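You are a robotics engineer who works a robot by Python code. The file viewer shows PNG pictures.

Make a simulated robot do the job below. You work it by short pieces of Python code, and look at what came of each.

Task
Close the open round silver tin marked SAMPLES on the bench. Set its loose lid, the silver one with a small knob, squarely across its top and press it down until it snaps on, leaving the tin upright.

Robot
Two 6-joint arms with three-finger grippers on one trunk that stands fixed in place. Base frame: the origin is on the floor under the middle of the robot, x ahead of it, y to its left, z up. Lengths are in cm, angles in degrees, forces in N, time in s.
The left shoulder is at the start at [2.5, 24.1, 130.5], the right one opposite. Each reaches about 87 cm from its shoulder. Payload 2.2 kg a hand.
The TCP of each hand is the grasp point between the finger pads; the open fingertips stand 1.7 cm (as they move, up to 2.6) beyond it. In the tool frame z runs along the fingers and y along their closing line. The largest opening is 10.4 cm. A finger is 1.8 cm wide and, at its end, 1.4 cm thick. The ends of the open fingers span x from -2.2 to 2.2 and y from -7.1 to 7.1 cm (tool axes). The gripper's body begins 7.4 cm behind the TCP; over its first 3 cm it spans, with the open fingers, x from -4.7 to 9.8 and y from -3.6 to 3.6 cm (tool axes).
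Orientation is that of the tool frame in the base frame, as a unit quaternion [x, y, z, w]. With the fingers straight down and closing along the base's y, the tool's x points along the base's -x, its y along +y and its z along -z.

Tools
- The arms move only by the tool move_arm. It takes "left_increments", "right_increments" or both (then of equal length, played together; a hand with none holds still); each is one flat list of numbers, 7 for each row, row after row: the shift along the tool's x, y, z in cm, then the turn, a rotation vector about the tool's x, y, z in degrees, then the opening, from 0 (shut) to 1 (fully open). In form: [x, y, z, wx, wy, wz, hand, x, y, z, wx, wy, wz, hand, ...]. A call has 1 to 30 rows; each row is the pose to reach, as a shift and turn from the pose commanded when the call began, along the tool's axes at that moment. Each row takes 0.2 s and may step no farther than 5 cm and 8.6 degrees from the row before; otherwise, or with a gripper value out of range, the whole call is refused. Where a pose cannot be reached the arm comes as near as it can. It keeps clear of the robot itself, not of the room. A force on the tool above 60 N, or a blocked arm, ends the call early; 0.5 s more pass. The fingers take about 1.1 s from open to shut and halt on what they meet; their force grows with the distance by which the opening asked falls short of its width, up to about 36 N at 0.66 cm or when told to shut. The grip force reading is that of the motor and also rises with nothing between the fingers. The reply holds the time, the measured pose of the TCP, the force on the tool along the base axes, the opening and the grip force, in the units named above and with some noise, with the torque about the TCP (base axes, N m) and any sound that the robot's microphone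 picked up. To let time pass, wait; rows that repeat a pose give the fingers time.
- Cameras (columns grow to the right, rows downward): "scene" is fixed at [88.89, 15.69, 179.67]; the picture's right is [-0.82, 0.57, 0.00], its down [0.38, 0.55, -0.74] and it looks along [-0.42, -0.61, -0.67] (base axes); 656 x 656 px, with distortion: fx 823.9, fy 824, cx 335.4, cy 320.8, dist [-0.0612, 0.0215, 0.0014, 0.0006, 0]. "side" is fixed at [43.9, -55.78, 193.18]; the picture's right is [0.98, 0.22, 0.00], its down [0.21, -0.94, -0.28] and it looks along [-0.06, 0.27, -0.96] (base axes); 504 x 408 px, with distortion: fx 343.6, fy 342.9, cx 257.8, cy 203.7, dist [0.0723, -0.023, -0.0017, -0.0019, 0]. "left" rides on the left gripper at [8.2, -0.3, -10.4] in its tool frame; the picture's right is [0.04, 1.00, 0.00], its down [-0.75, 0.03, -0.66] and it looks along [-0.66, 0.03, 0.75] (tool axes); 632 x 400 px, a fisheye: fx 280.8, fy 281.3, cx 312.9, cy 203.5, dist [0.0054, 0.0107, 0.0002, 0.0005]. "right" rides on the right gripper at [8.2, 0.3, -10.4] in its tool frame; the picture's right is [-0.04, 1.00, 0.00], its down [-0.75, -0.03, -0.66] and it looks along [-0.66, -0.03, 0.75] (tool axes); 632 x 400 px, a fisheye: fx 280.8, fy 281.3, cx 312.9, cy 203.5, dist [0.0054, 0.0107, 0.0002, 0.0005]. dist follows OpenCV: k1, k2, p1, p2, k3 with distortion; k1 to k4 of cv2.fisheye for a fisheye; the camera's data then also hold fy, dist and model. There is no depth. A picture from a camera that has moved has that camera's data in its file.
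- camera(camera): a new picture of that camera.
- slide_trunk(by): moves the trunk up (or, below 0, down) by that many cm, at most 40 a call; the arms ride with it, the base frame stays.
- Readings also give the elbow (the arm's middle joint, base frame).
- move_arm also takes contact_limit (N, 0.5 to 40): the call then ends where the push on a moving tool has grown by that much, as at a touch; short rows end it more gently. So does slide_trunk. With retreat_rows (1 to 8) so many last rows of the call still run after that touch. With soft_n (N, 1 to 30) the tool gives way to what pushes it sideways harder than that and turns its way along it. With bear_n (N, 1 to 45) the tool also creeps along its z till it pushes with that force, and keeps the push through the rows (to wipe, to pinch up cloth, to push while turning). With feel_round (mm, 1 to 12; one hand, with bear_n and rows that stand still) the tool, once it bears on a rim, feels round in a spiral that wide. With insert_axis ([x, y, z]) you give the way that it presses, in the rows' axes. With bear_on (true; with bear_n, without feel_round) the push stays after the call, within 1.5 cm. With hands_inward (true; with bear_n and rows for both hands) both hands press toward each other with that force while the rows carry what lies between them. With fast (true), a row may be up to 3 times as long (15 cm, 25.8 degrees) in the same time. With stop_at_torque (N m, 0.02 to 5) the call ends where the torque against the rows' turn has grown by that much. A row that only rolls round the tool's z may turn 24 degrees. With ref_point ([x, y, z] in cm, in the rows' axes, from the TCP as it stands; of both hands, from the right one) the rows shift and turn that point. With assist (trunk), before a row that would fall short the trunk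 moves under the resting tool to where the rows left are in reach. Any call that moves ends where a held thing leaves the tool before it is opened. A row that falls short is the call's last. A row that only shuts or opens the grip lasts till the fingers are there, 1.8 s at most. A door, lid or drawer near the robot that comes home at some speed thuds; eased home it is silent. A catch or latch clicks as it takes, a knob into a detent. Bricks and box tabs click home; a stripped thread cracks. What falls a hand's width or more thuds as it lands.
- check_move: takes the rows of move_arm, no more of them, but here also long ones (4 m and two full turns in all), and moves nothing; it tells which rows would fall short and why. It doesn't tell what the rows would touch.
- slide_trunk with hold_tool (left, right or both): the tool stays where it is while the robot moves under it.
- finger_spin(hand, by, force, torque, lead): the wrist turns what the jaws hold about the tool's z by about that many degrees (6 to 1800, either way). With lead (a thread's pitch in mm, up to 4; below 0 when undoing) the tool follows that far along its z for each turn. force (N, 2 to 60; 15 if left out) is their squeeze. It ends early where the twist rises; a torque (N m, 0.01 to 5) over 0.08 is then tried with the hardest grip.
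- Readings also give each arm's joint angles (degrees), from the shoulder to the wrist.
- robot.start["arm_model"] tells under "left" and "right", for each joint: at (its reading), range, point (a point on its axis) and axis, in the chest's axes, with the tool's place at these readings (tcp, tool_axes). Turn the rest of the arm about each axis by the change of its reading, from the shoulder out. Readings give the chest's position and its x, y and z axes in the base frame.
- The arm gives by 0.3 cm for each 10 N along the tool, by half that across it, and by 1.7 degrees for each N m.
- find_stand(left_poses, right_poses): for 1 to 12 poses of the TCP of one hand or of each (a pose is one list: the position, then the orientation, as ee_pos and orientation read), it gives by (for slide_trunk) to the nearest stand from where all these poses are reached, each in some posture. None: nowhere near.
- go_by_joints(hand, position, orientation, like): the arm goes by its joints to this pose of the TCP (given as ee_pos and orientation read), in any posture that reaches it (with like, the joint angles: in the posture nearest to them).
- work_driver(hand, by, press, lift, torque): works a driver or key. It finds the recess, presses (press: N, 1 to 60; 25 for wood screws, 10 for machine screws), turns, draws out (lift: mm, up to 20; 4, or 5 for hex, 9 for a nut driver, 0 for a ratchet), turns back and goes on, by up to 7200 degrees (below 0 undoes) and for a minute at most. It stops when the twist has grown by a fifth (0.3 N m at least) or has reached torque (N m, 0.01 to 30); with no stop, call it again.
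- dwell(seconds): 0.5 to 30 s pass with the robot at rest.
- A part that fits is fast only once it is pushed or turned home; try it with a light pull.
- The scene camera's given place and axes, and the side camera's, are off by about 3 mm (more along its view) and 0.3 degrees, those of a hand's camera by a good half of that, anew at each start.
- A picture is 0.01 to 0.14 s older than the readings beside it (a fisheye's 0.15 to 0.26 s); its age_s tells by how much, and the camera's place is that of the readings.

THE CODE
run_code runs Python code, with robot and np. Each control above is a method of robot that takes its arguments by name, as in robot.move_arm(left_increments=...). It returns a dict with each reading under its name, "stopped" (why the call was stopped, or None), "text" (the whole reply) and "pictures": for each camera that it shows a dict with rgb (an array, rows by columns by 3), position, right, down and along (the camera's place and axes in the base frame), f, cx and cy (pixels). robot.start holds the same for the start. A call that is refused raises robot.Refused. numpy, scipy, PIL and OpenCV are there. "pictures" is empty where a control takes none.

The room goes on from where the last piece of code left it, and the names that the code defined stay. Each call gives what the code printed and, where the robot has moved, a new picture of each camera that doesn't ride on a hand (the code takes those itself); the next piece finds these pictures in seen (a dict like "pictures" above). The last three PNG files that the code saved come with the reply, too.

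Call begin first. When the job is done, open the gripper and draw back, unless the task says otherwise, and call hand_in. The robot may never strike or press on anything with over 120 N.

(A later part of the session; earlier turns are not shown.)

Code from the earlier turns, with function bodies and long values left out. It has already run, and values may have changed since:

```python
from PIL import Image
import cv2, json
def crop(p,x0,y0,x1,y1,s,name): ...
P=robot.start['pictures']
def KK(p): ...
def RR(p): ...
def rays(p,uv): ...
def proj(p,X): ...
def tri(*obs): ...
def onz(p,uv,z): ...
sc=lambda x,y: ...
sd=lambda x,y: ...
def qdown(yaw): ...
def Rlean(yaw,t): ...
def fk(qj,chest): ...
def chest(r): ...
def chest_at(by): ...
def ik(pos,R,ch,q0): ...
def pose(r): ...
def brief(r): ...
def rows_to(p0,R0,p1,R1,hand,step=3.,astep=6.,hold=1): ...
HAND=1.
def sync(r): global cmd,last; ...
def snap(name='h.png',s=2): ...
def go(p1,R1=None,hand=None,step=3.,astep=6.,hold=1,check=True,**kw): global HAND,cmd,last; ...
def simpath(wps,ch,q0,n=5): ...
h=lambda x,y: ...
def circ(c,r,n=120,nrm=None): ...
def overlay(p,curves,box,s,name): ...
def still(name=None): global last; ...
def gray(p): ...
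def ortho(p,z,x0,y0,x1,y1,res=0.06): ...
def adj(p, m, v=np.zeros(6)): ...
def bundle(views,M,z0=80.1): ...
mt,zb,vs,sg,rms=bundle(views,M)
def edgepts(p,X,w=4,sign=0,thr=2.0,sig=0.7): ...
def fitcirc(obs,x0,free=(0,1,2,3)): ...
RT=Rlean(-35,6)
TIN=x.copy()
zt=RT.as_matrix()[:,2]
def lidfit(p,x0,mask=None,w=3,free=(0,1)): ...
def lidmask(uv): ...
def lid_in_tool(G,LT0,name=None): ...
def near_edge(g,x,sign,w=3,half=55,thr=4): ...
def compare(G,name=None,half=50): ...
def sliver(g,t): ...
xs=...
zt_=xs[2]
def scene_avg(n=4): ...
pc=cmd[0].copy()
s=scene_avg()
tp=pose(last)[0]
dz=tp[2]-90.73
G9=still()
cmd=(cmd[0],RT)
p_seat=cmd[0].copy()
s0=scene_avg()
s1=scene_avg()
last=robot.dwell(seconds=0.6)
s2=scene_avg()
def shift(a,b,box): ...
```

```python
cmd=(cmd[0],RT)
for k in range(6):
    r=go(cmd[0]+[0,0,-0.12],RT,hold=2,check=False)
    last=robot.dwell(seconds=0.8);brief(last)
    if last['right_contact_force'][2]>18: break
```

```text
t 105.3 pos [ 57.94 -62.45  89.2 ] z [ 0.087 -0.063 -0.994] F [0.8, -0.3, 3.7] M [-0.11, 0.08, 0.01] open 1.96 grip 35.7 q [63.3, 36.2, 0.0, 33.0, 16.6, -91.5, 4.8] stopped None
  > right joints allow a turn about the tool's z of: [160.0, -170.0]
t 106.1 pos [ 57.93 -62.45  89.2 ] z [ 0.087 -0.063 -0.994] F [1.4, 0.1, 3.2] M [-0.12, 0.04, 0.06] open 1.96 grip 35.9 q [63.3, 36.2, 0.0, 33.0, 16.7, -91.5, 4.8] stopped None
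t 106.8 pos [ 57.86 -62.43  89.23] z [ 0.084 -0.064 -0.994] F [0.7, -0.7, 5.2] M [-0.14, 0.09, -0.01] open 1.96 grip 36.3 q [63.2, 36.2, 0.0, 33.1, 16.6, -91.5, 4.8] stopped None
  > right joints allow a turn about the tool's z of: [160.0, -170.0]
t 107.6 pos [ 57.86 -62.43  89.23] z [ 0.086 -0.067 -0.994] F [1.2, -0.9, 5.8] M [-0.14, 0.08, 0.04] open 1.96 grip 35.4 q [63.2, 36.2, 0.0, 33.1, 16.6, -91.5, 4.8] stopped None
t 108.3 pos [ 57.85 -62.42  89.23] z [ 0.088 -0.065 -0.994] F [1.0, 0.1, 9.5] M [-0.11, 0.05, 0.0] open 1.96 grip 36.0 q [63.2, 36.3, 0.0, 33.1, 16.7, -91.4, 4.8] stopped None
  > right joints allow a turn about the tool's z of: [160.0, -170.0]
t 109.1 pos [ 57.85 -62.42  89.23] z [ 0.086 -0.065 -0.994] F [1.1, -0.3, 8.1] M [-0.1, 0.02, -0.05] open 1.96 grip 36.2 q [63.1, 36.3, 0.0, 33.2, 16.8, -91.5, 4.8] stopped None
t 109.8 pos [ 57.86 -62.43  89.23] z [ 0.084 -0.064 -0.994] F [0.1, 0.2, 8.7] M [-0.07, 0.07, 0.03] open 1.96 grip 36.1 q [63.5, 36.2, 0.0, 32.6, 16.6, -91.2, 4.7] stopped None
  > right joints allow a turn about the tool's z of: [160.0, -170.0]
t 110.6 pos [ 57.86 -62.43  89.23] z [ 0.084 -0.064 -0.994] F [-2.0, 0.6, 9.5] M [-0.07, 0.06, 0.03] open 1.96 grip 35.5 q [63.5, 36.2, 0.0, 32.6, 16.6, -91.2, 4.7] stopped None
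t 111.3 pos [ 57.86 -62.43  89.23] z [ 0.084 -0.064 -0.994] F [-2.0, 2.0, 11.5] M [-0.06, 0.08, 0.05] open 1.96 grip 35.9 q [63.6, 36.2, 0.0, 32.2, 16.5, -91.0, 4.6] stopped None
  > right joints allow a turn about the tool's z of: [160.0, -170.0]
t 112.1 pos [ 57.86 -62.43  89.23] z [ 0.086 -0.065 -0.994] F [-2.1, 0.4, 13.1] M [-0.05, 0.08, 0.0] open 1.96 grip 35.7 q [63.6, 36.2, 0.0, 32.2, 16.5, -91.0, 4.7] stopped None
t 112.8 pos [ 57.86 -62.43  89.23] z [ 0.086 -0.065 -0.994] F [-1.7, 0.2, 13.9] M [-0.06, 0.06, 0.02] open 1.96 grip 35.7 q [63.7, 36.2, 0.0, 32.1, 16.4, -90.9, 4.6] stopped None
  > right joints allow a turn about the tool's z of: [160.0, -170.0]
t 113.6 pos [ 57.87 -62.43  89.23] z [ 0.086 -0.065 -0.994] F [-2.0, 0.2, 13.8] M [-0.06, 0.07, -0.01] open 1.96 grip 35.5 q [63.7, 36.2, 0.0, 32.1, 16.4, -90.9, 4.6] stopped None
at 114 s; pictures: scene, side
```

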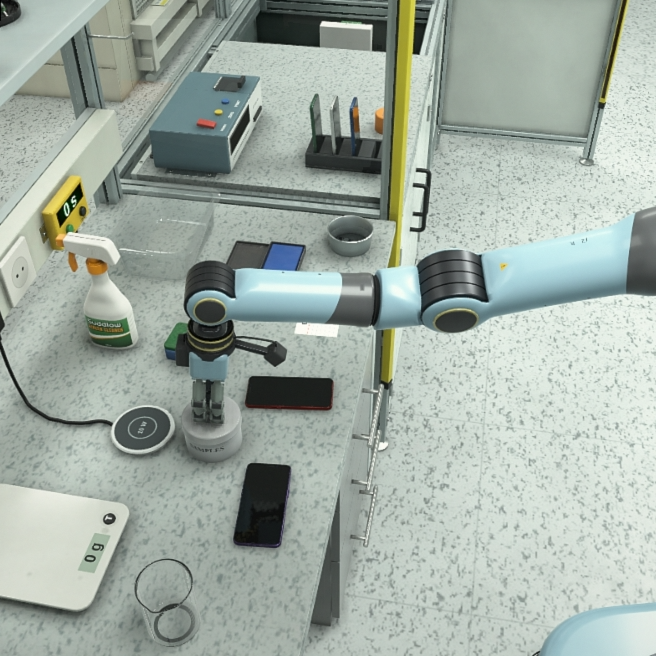

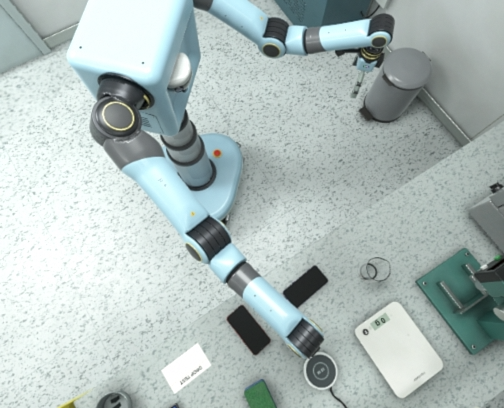

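```python
print(robot.camera(camera='scene')['text'])
def scene_avg(n=3):
    rs=[robot.camera(camera='scene') for _ in range(n)]
    for r in rs:
        if 'heard' in r['text']: print('CAMERA CALL:',r['text'])
    ps=[r['pictures']['scene'] for r in rs]
    p=dict(ps[0]);p['rgb']=np.mean([q['rgb'] for q in ps],0).round().astype('uint8');return p
def b2(r):
    print(r['t'],r['right_ee_pos'],'F',r['right_contact_force'],'M',r['right_moment'],r['stopped'],[l for l in r['text'].split('\n') if 'heard' in l])
def step(dp,wait=0.5,st=0.1,**kw):
    global cmd,last
    r=robot.move_arm(right_increments=rows_to(*cmd,cmd[0]+np.array(dp),cmd[1],HAND,st,6,1),**kw);b2(r);last=r
    cmd=(cmd[0]+np.array(dp),cmd[1])
    if r['stopped']: cmd=(pose(r)[0],cmd[1])
    if wait: last=robot.dwell(seconds=wait);b2(last)
s0=scene_avg()
for k in range(7):
    step([0,0,0.2])
    print('   label shift',shift(s0,scene_avg(),(193,446,226,455)))
```

```text
taken
114.5 [57.87, -62.43, 89.23] F [-0.5, 2.7, 10.1] M [-0.08, 0.04, 0.02] None []
115.0 [57.87, -62.43, 89.23] F [-1.1, 2.2, 10.6] M [-0.09, 0.0, 0.03] None []
   label shift [-0.04 -0.02]
115.9 [57.88, -62.45, 89.23] F [-0.3, 1.3, 6.9] M [-0.12, 0.01, 0.0] None []
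116.4 [57.88, -62.46, 89.23] F [-0.4, 2.8, 6.8] M [-0.05, 0.02, 0.0] None []
   label shift [-0.06 -0.01]
117.3 [57.99, -62.42, 89.22] F [0.0, 1.7, 3.4] M [-0.12, -0.02, -0.01] None []
117.8 [57.98, -62.4, 89.21] F [0.0, -0.5, 2.4] M [-0.02, 0.06, 0.0] None []
   label shift [-0.07 -0.01]
118.7 [58.0, -62.43, 89.24] F [0.0, -0.7, -0.6] M [0.0, -0.05, 0.06] None []
119.2 [57.99, -62.45, 89.25] F [0.2, -0.5, 0.4] M [0.04, -0.02, -0.02] None []
   label shift [-0.05 -0.01]
120.4 [57.95, -62.43, 89.33] F [1.1, -0.2, -0.3] M [-0.02, 0.0, -0.01] None []
120.9 [57.97, -62.42, 89.33] F [-0.7, 0.1, -0.4] M [0.02, -0.02, -0.01] None []
   label shift [-0.03  0.03]
121.8 [58.05, -62.49, 89.4] F [0.1, -0.2, -0.7] M [0.0, -0.02, -0.02] None []
122.3 [58.06, -62.48, 89.41] F [0.1, 0.8, -0.6] M [-0.07, 0.01, 0.01] None []
   label shift [-0.02  0.04]
123.5 [58.02, -62.45, 89.86] F [0.1, 0.2, -1.0] M [-0.02, 0.01, -0.01] None []
124.0 [57.99, -62.46, 89.83] F [0.1, 0.0, 0.1] M [0.0, -0.01, -0.04] None []
   label shift [0.01 0.07]
at 124 s; pictures: scene, side
```

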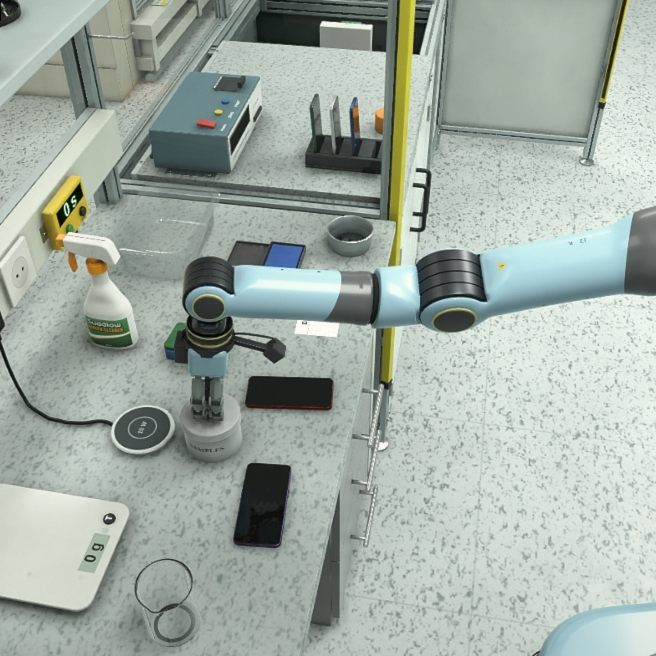

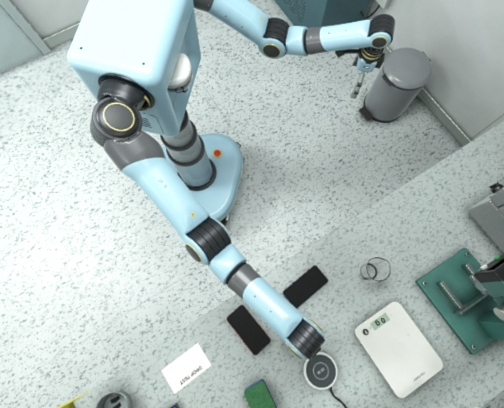

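```python
step([0,0,1.5],st=0.15)
s=scene_avg();print('label shift',shift(s0,s,(193,446,226,455)),'vs start',shift(P['scene'],s,(193,446,226,455)))
G11=still();c,b,t=compare(G11,'a.png',half=35)
tp=pose(last)[0];dz=tp[2]-90.73
overlay(s,[circ([xs[0],xs[1],zt_+1.55+dz],4.42,80),circ([xs[0],xs[1],zt_-5.75],4.26,80)],(170,380,260,470),10,'b.png')
```

```text
126.7 [58.01, -62.45, 91.26] F [1.4, 0.5, 0.4] M [0.01, 0.02, 0.0] None []
127.2 [57.99, -62.45, 91.25] F [-0.2, -0.6, -0.7] M [0.01, -0.03, -0.01] None []
label shift [0.02 0.09] vs start [-1.14 -0.51]
lid top [ 58.08 -62.62  88.26] lid bottom edge [ 58.15 -62.55  86.78   4.4 ] 0.003 6 tin [ 58.06 -62.71  85.85   4.17] 0.001 3
at 128 s; pictures: scene, side, a.png, b.png
```

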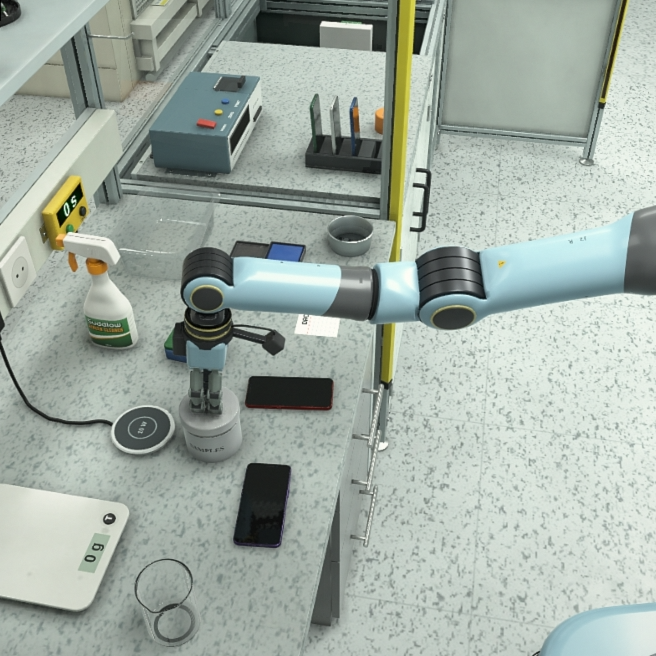

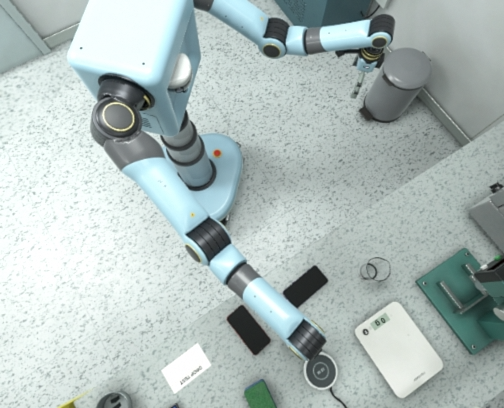

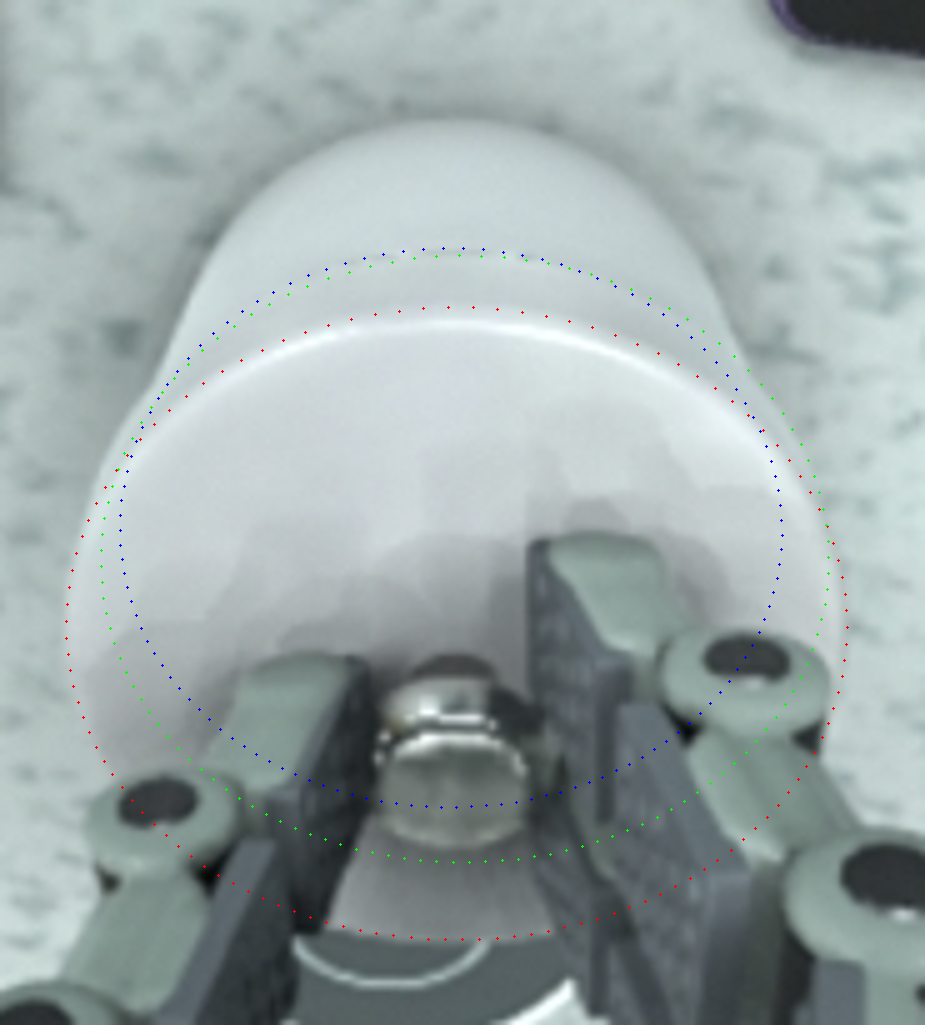

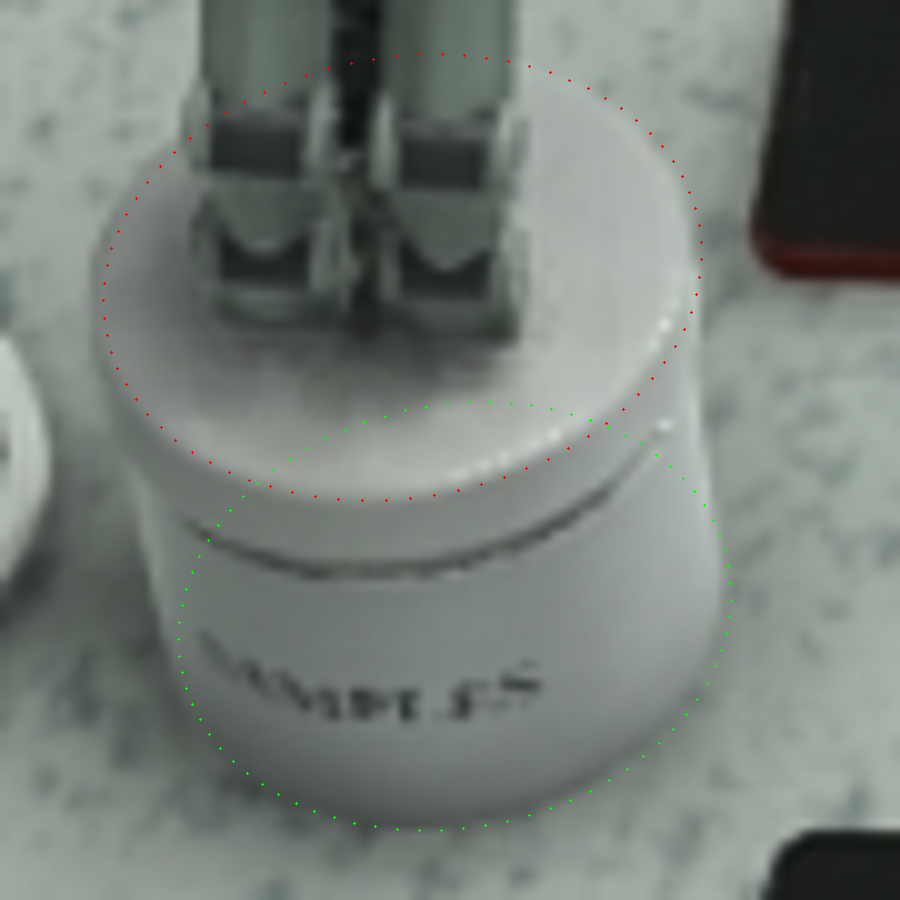

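```python
step([0,0,2.3],st=0.4)
G12=still();TIN2=TIN.copy();TIN[:2]=[58.2,-62.7]
c,b,t=compare(G12,'a.png')
s=scene_avg()
x2=xs.copy();x2[:2]+=[0.1,-0.15];x2,e,n=near_edge(s,x2,1,w=2.5,half=65);print('scene tin',x2,e,n,'was',near_edge(P['scene'],xs,1,w=2.5,half=65))
tp=pose(last)[0];dz=tp[2]-90.73
overlay(s,[circ([x2[0],x2[1],zt_+1.55+dz],4.42,80),circ(x2[:3],x2[3],80)],(170,370,260,470),10,'b.png')
```

```text
129.2 [57.94, -62.54, 93.63] F [0.0, -0.1, 0.7] M [-0.02, 0.0, 0.0] None []
129.7 [57.94, -62.55, 93.59] F [0.2, -0.8, -0.2] M [-0.01, -0.03, 0.03] None []
lid top [ 58.1  -62.49  90.46] lid bottom edge [ 58.06 -62.48  88.98   4.4 ] 0.006 67 tin [ 58.19 -62.6   85.85   4.17] 0.007 67
scene tin [ 57.65144111 -62.42205158  86.4          4.13392897] 0.02060528579609011 86 was (array([ 57.55301281, -62.26350588,  86.4       ,   4.13392897]), np.float64(0.01458785205451063), np.int64(86))
at 130 s; pictures: scene, side, a.png, b.png
```

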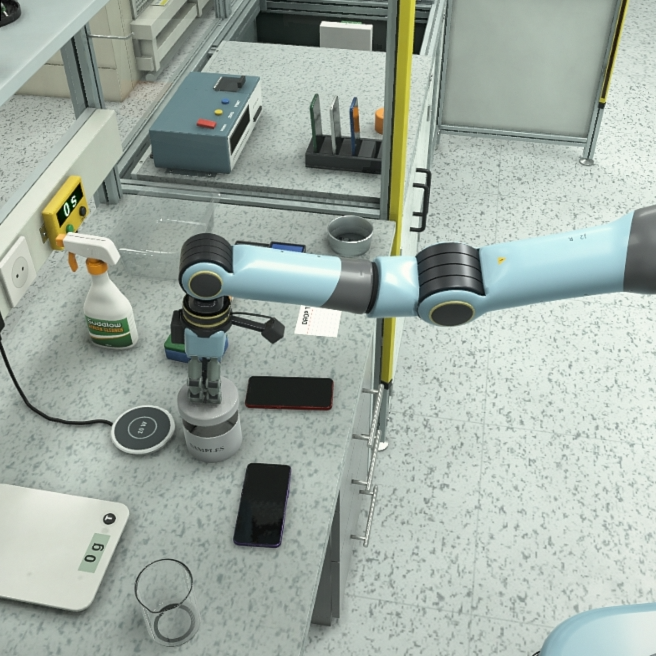

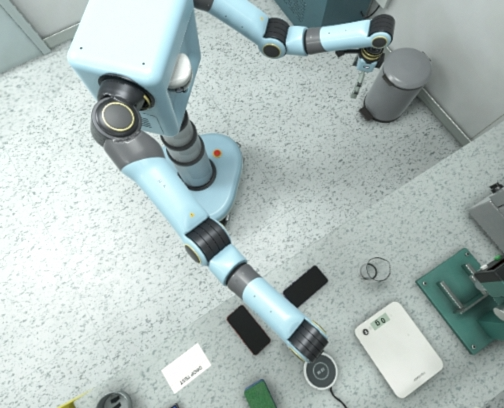

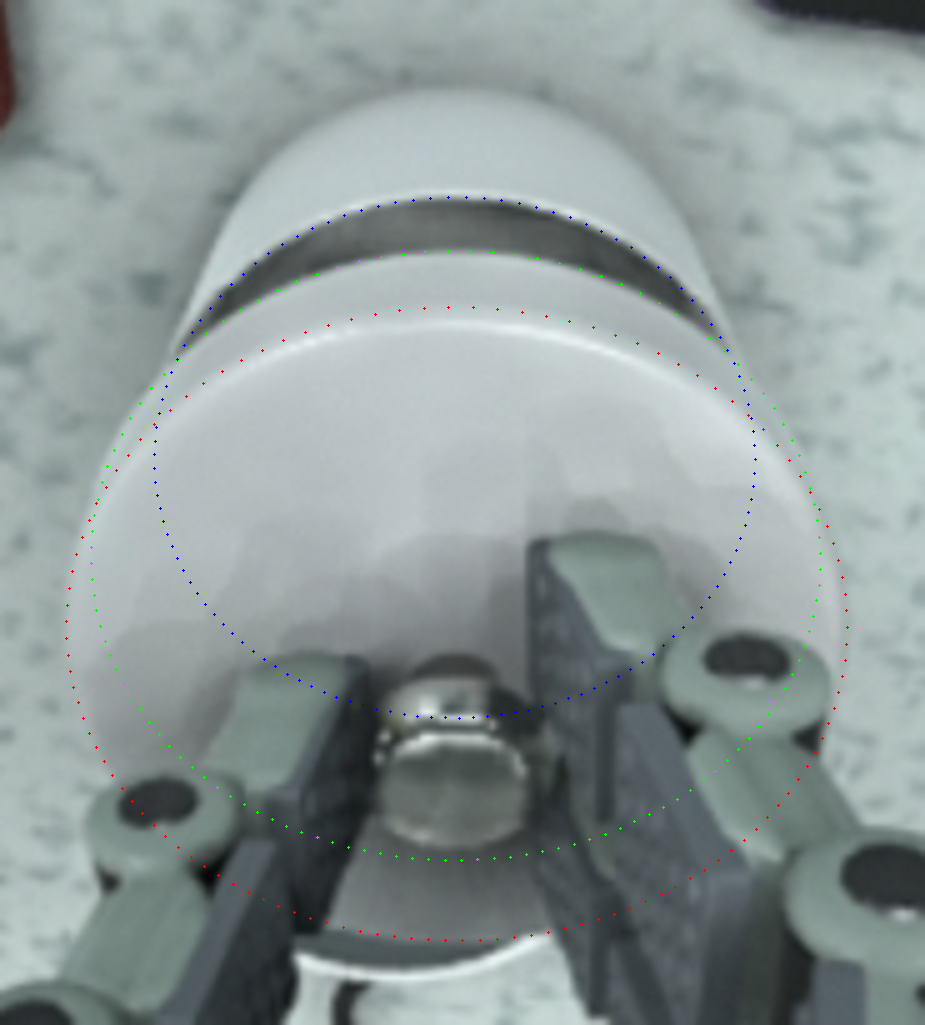

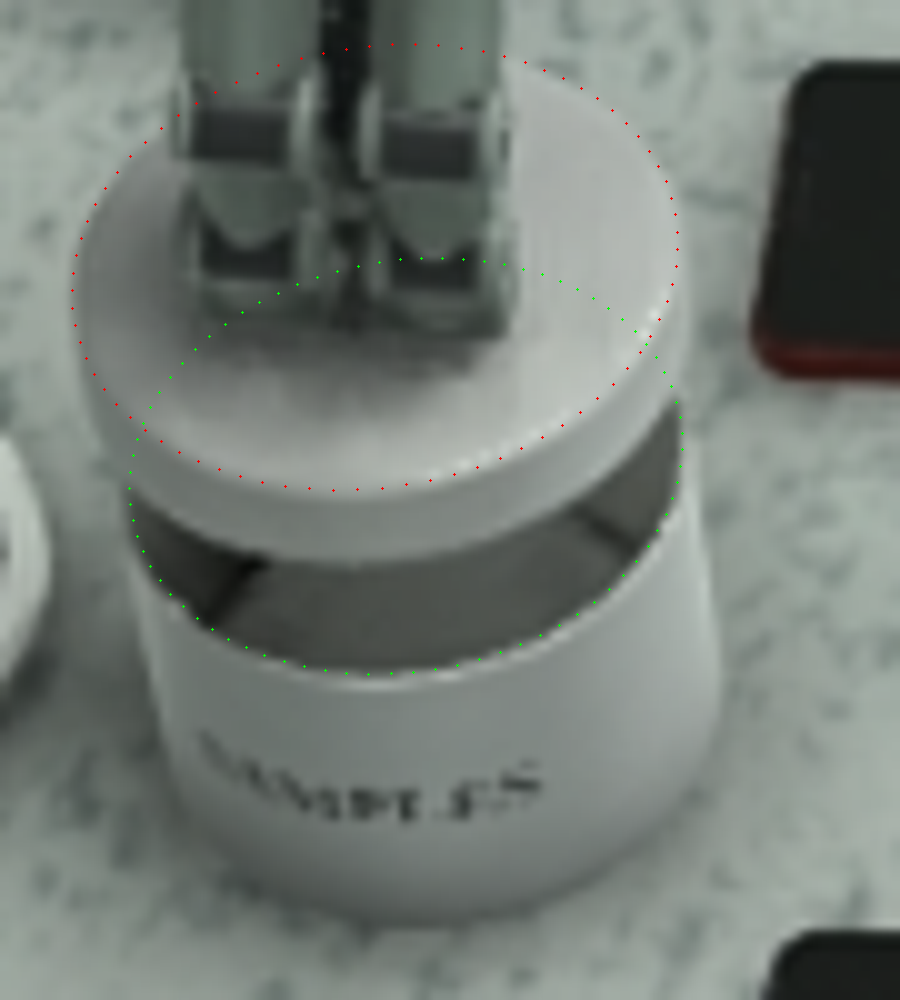

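```python
step([0.02,-0.03,-2.3],st=0.3)
s=scene_avg();tp=pose(last)[0];dz=tp[2]-90.73
overlay(s,[circ([x2[0],x2[1],zt_+1.55+dz],4.42,80)],(170,380,260,470),10,'a.png')
step([0,0,-2.15],st=0.08,contact_limit=6,wait=1.0)
s=scene_avg();tp=pose(last)[0];dz=tp[2]-90.73
overlay(s,[circ([x2[0],x2[1],zt_+1.55+dz],4.42,80)],(170,380,260,470),10,'b.png')
```

```text
132.3 [57.9, -62.46, 91.36] F [-0.8, -1.0, -0.5] M [-0.03, 0.01, 0.0] None []
132.8 [57.9, -62.45, 91.36] F [-0.2, 0.2, -0.2] M [0.02, 0.03, 0.01] None []
138.6 [58.08, -62.49, 89.13] F [-0.4, -0.7, -0.5] M [-0.01, 0.0, -0.04] None []
139.6 [58.08, -62.47, 89.12] F [0.6, 0.5, 0.6] M [-0.02, -0.04, 0.0] None []
at 140 s; pictures: scene, side, a.png, b.png
```

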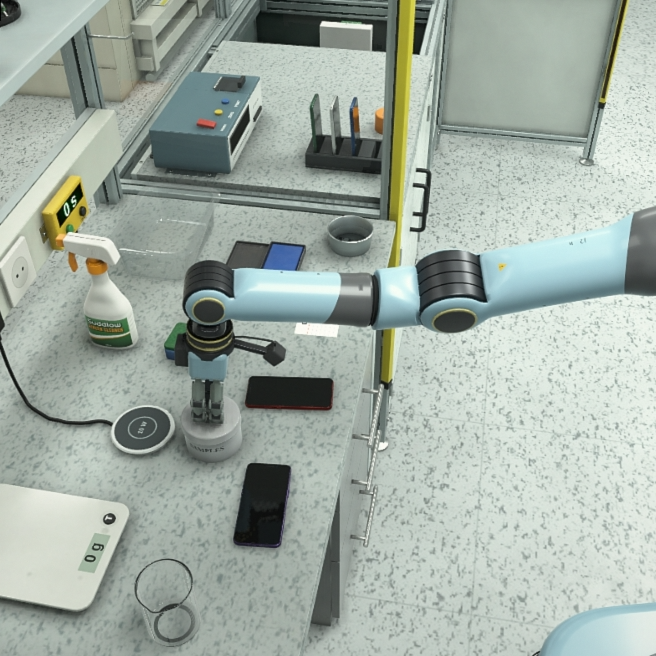

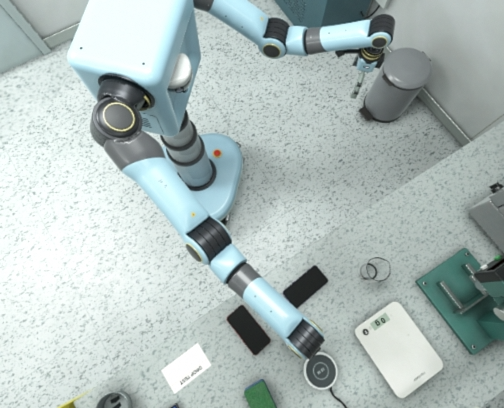

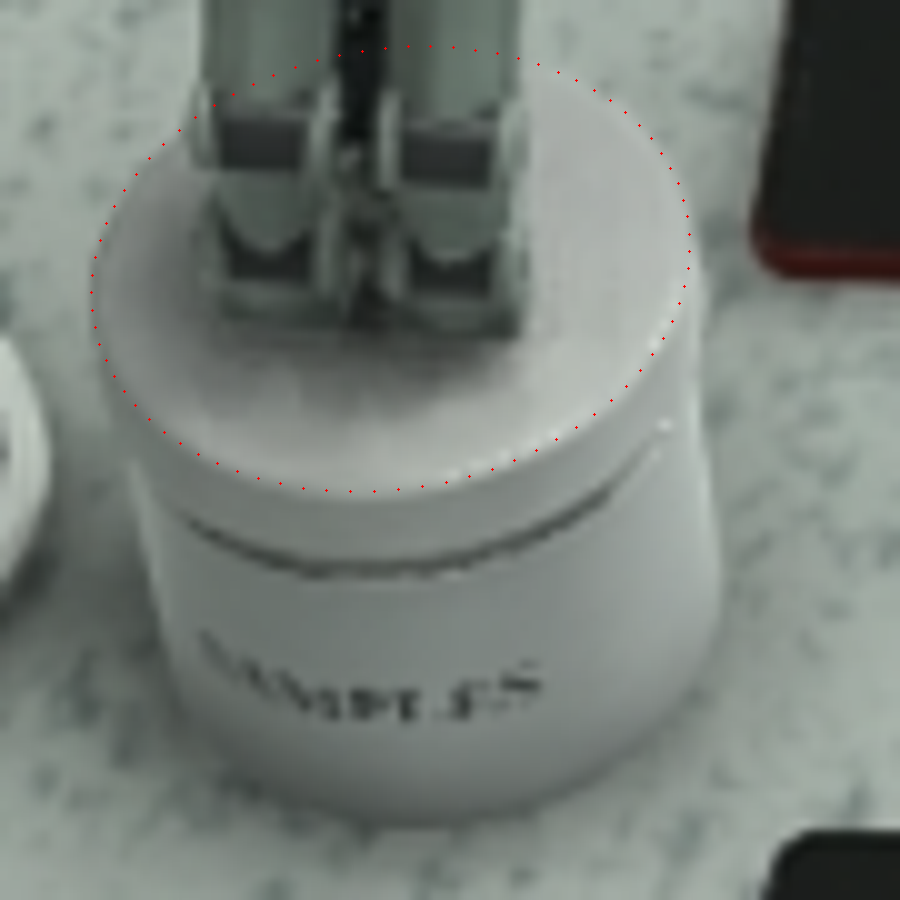

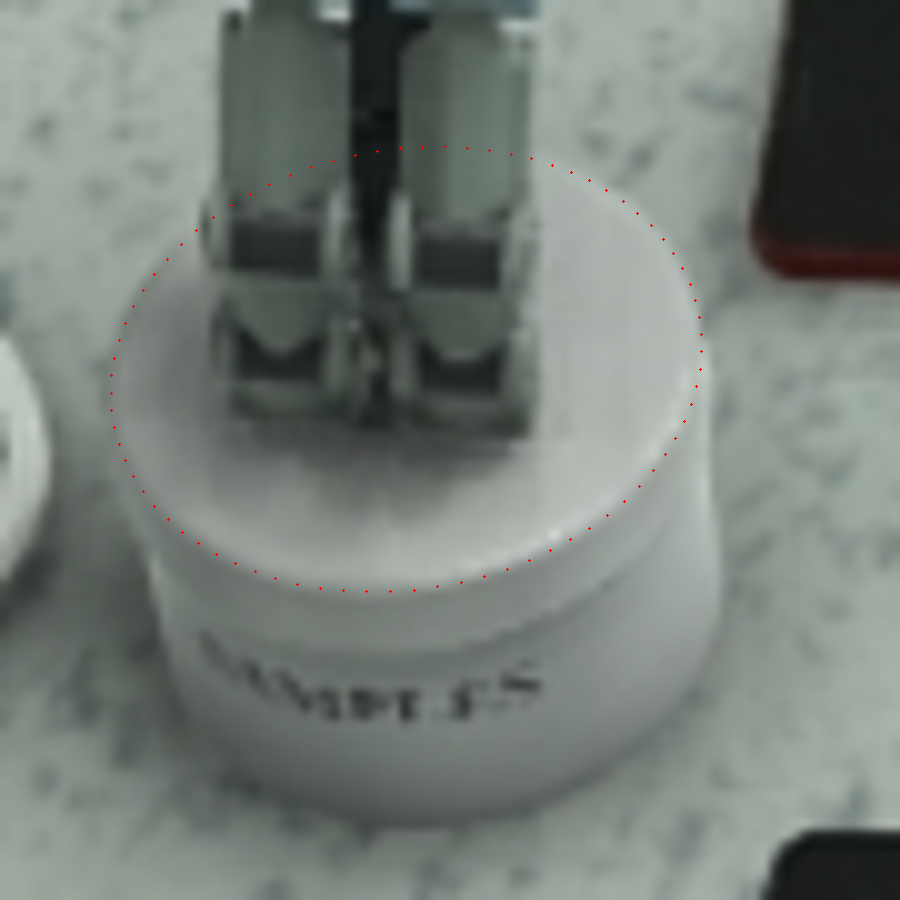

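```python
def step(dp,wait=0.5,st=0.1,**kw):
    global cmd,last
    r=robot.move_arm(right_increments=rows_to(*cmd,cmd[0]+np.array(dp),cmd[1],HAND,st,6,1),**kw);b2(r);last=r
    txt=r['text']
    cmd=(cmd[0]+np.array(dp),cmd[1])
    if r['stopped']: cmd=(pose(r)[0],cmd[1])
    if wait: last=robot.dwell(seconds=wait);b2(last);txt+=last['text']
    return txt
for k in range(10):
    txt=step([0,0,-0.1],wait=0.8)
    if 'heard' in txt or last['right_contact_force'][2]>16: break
```

```text
140.1 [58.06, -62.44, 89.11] F [-0.7, 0.4, -0.1] M [-0.04, -0.02, -0.01] None []
140.9 [58.06, -62.44, 89.11] F [1.1, -0.7, 1.5] M [-0.11, -0.02, -0.01] None []
141.4 [58.05, -62.46, 89.13] F [-1.1, 1.6, 3.6] M [-0.03, 0.0, -0.01] None ['heard: snap']
142.2 [58.05, -62.47, 89.13] F [-0.1, 1.1, 3.1] M [-0.01, 0.05, 0.03] None []
at 142 s; pictures: scene, side
```

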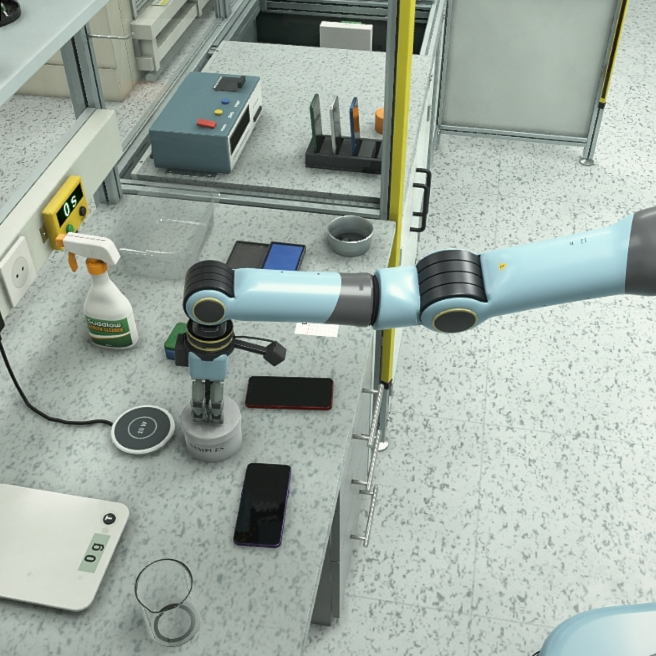

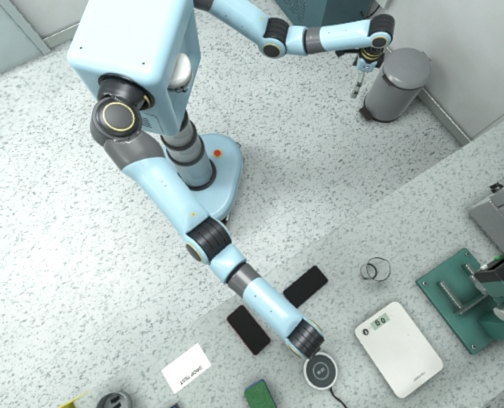

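```python
HAND=0.38
r=robot.move_arm(right_increments=[0,0,0,0,0,0,HAND]*4);brief(r);last=r
step(list(-4*zt),st=0.6)
r=go([50,-59,96],RT,hand=0.7,step=2)
last=robot.dwell(seconds=1.0);brief(last)
F1=robot.camera(camera='right')['pictures']['right']
overlay(adj(F1,mt),[],(230,80,410,260),5,'a.png')
s=scene_avg()
overlay(s,[circ([x2[0],x2[1],zt_+0.0],4.42,80)],(170,380,260,470),10,'b.png')
```

```text
t 144.2 pos [ 58.14 -62.38  89.25] z [ 0.087 -0.063 -0.994] F [0.4, 0.3, -0.1] M [0.03, 0.01, 0.02] open 3.98 grip 0.1 q [63.9, 36.1, 0.0, 31.9, 16.4, -91.1, 4.6] stopped None
  > right joints allow a turn about the tool's z of: [160.0, -170.0]
146.0 [57.56, -62.31, 93.07] F [0.4, 1.1, -0.3] M [0.04, 0.01, 0.0] None []
146.5 [57.55, -62.31, 93.04] F [0.0, -0.1, 0.4] M [0.01, -0.02, 0.02] None []
t 148.2 pos [ 49.97 -58.89  95.99] z [ 0.087 -0.063 -0.994] F [-0.4, 0.0, -0.2] M [0.0, 0.01, -0.01] open 7.29 grip 0.0 q [41.9, 48.0, 0.0, 75.6, 38.6, -112.6, 21.7] stopped None
  > right joints allow a turn about the tool's z of: [150.0, -190.0]
t 149.2 pos [ 49.96 -58.91  95.99] z [ 0.085 -0.062 -0.994] F [-0.3, -0.4, 0.5] M [-0.02, 0.01, 0.01] open 7.29 grip 0.1 q [41.9, 48.0, 0.0, 75.6, 38.6, -112.7, 21.7] stopped None
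at 149 s; pictures: scene, side, a.png, b.png
```

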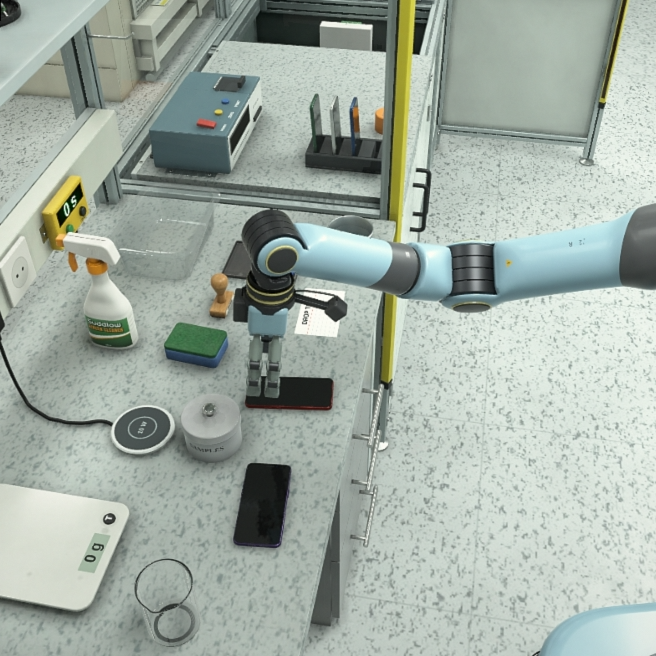

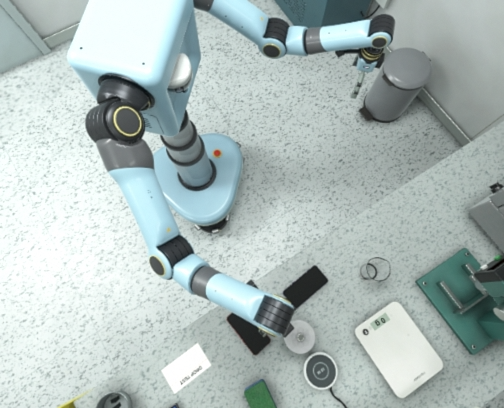

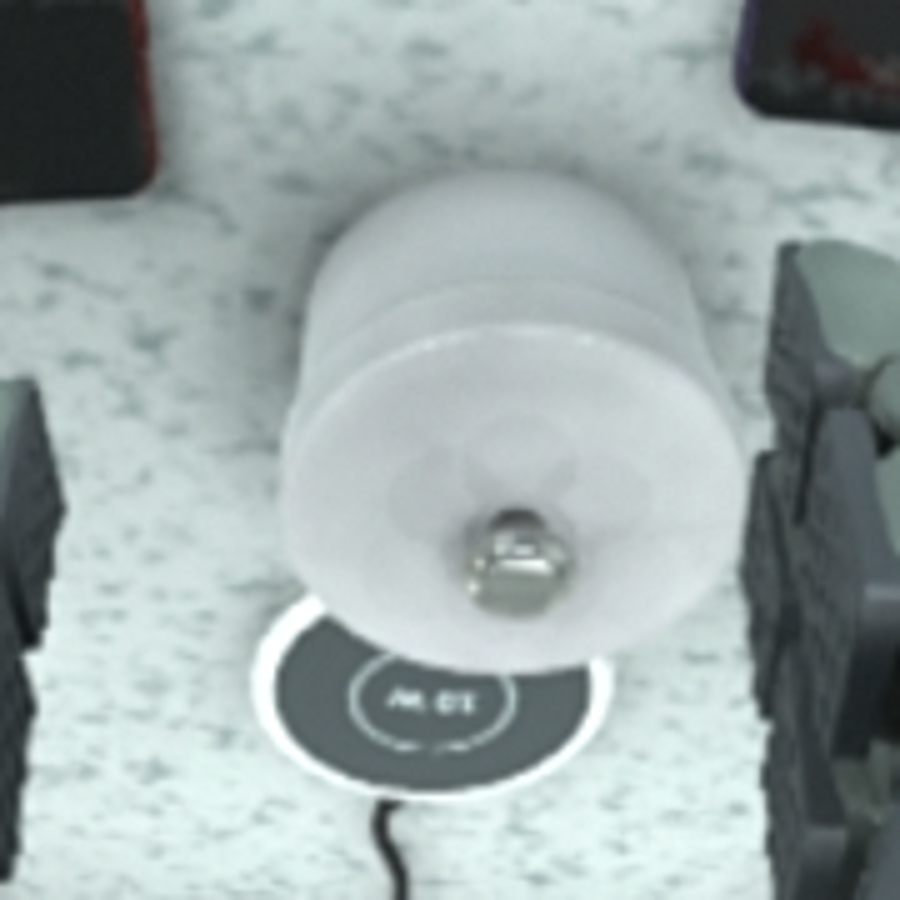

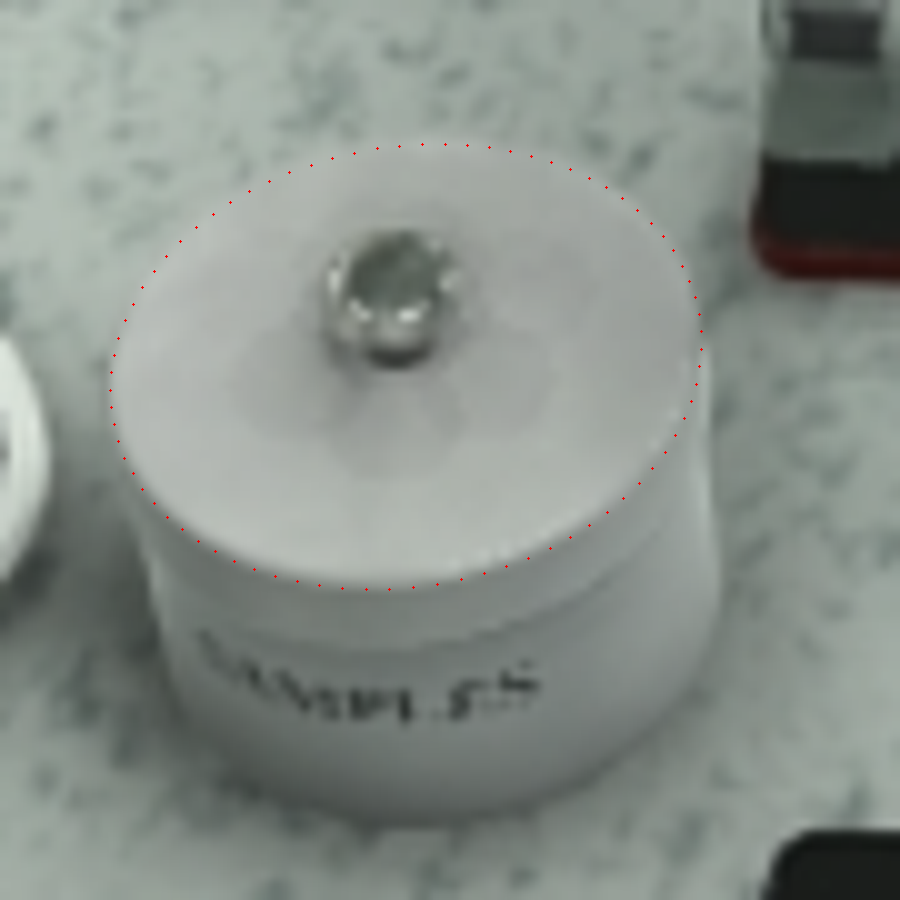

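```python
r=robot.slide_trunk(by=10);brief(r);sync(r)
r=robot.move_arm(right_increments=[0,0,0,0,0,0,1]*3);brief(r)
last=robot.dwell(seconds=1.5);brief(last)
s=scene_avg()
Image.fromarray(np.hstack([P['scene']['rgb'],s['rgb']])).save('a.png')
```

```text
t 151.1 pos [ 50.1  -59.12 106.  ] z [ 0.089 -0.063 -0.994] F [0.5, 0.1, 0.5] M [0.05, -0.01, -0.03] open 7.29 grip 0.0 q [41.6, 46.4, 0.0, 73.4, 36.0, -112.1, 20.2] stopped None
t 152.2 pos [ 49.88 -59.07 105.84] z [ 0.089 -0.063 -0.994] F [-1.3, 1.2, -0.4] M [0.02, 0.02, -0.01] open 10.36 grip 0.1 q [41.5, 46.5, 0.0, 73.4, 36.2, -112.1, 20.2] stopped None
  > right joints allow a turn about the tool's z of: [150.0, -190.0]
t 153.7 pos [ 49.89 -59.07 105.84] z [ 0.089 -0.063 -0.994] F [-0.1, 0.2, 0.1] M [-0.01, -0.01, -0.04] open 10.36 grip 0.1 q [41.5, 46.5, 0.0, 73.4, 36.2, -112.1, 20.2] stopped None
at 154 s; pictures: scene, side, a.png
```

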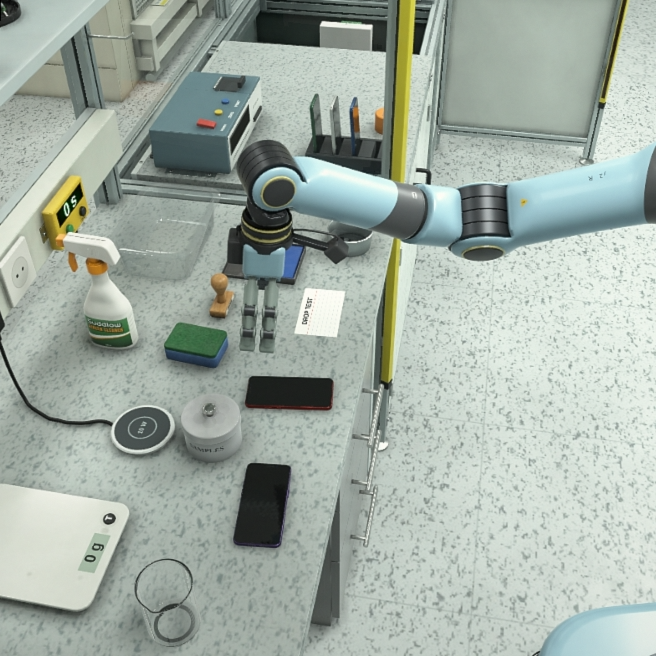

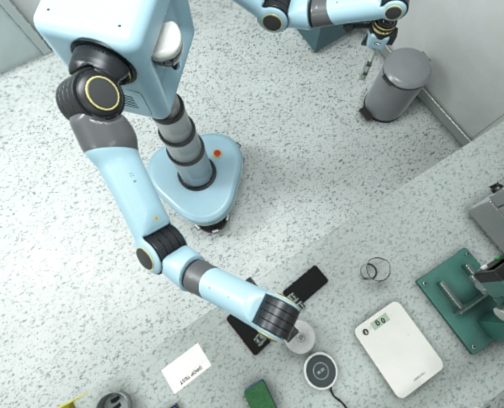

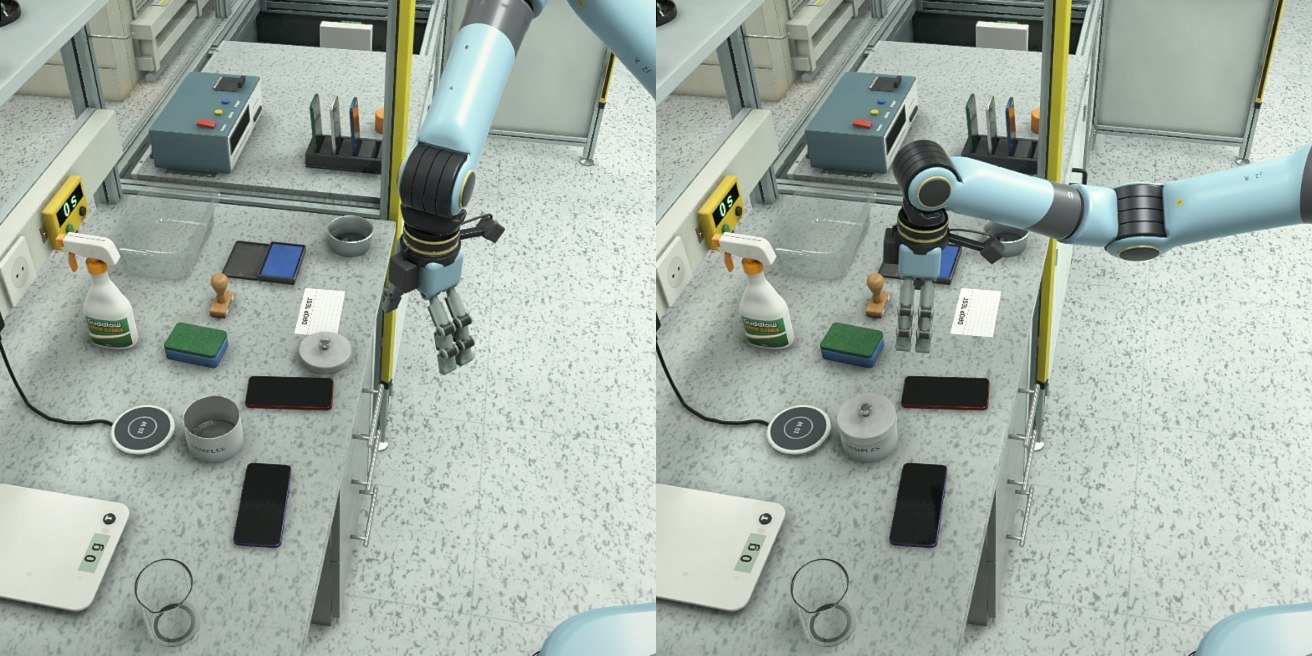

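Request:
hand_in()

```text
Handed in.
```

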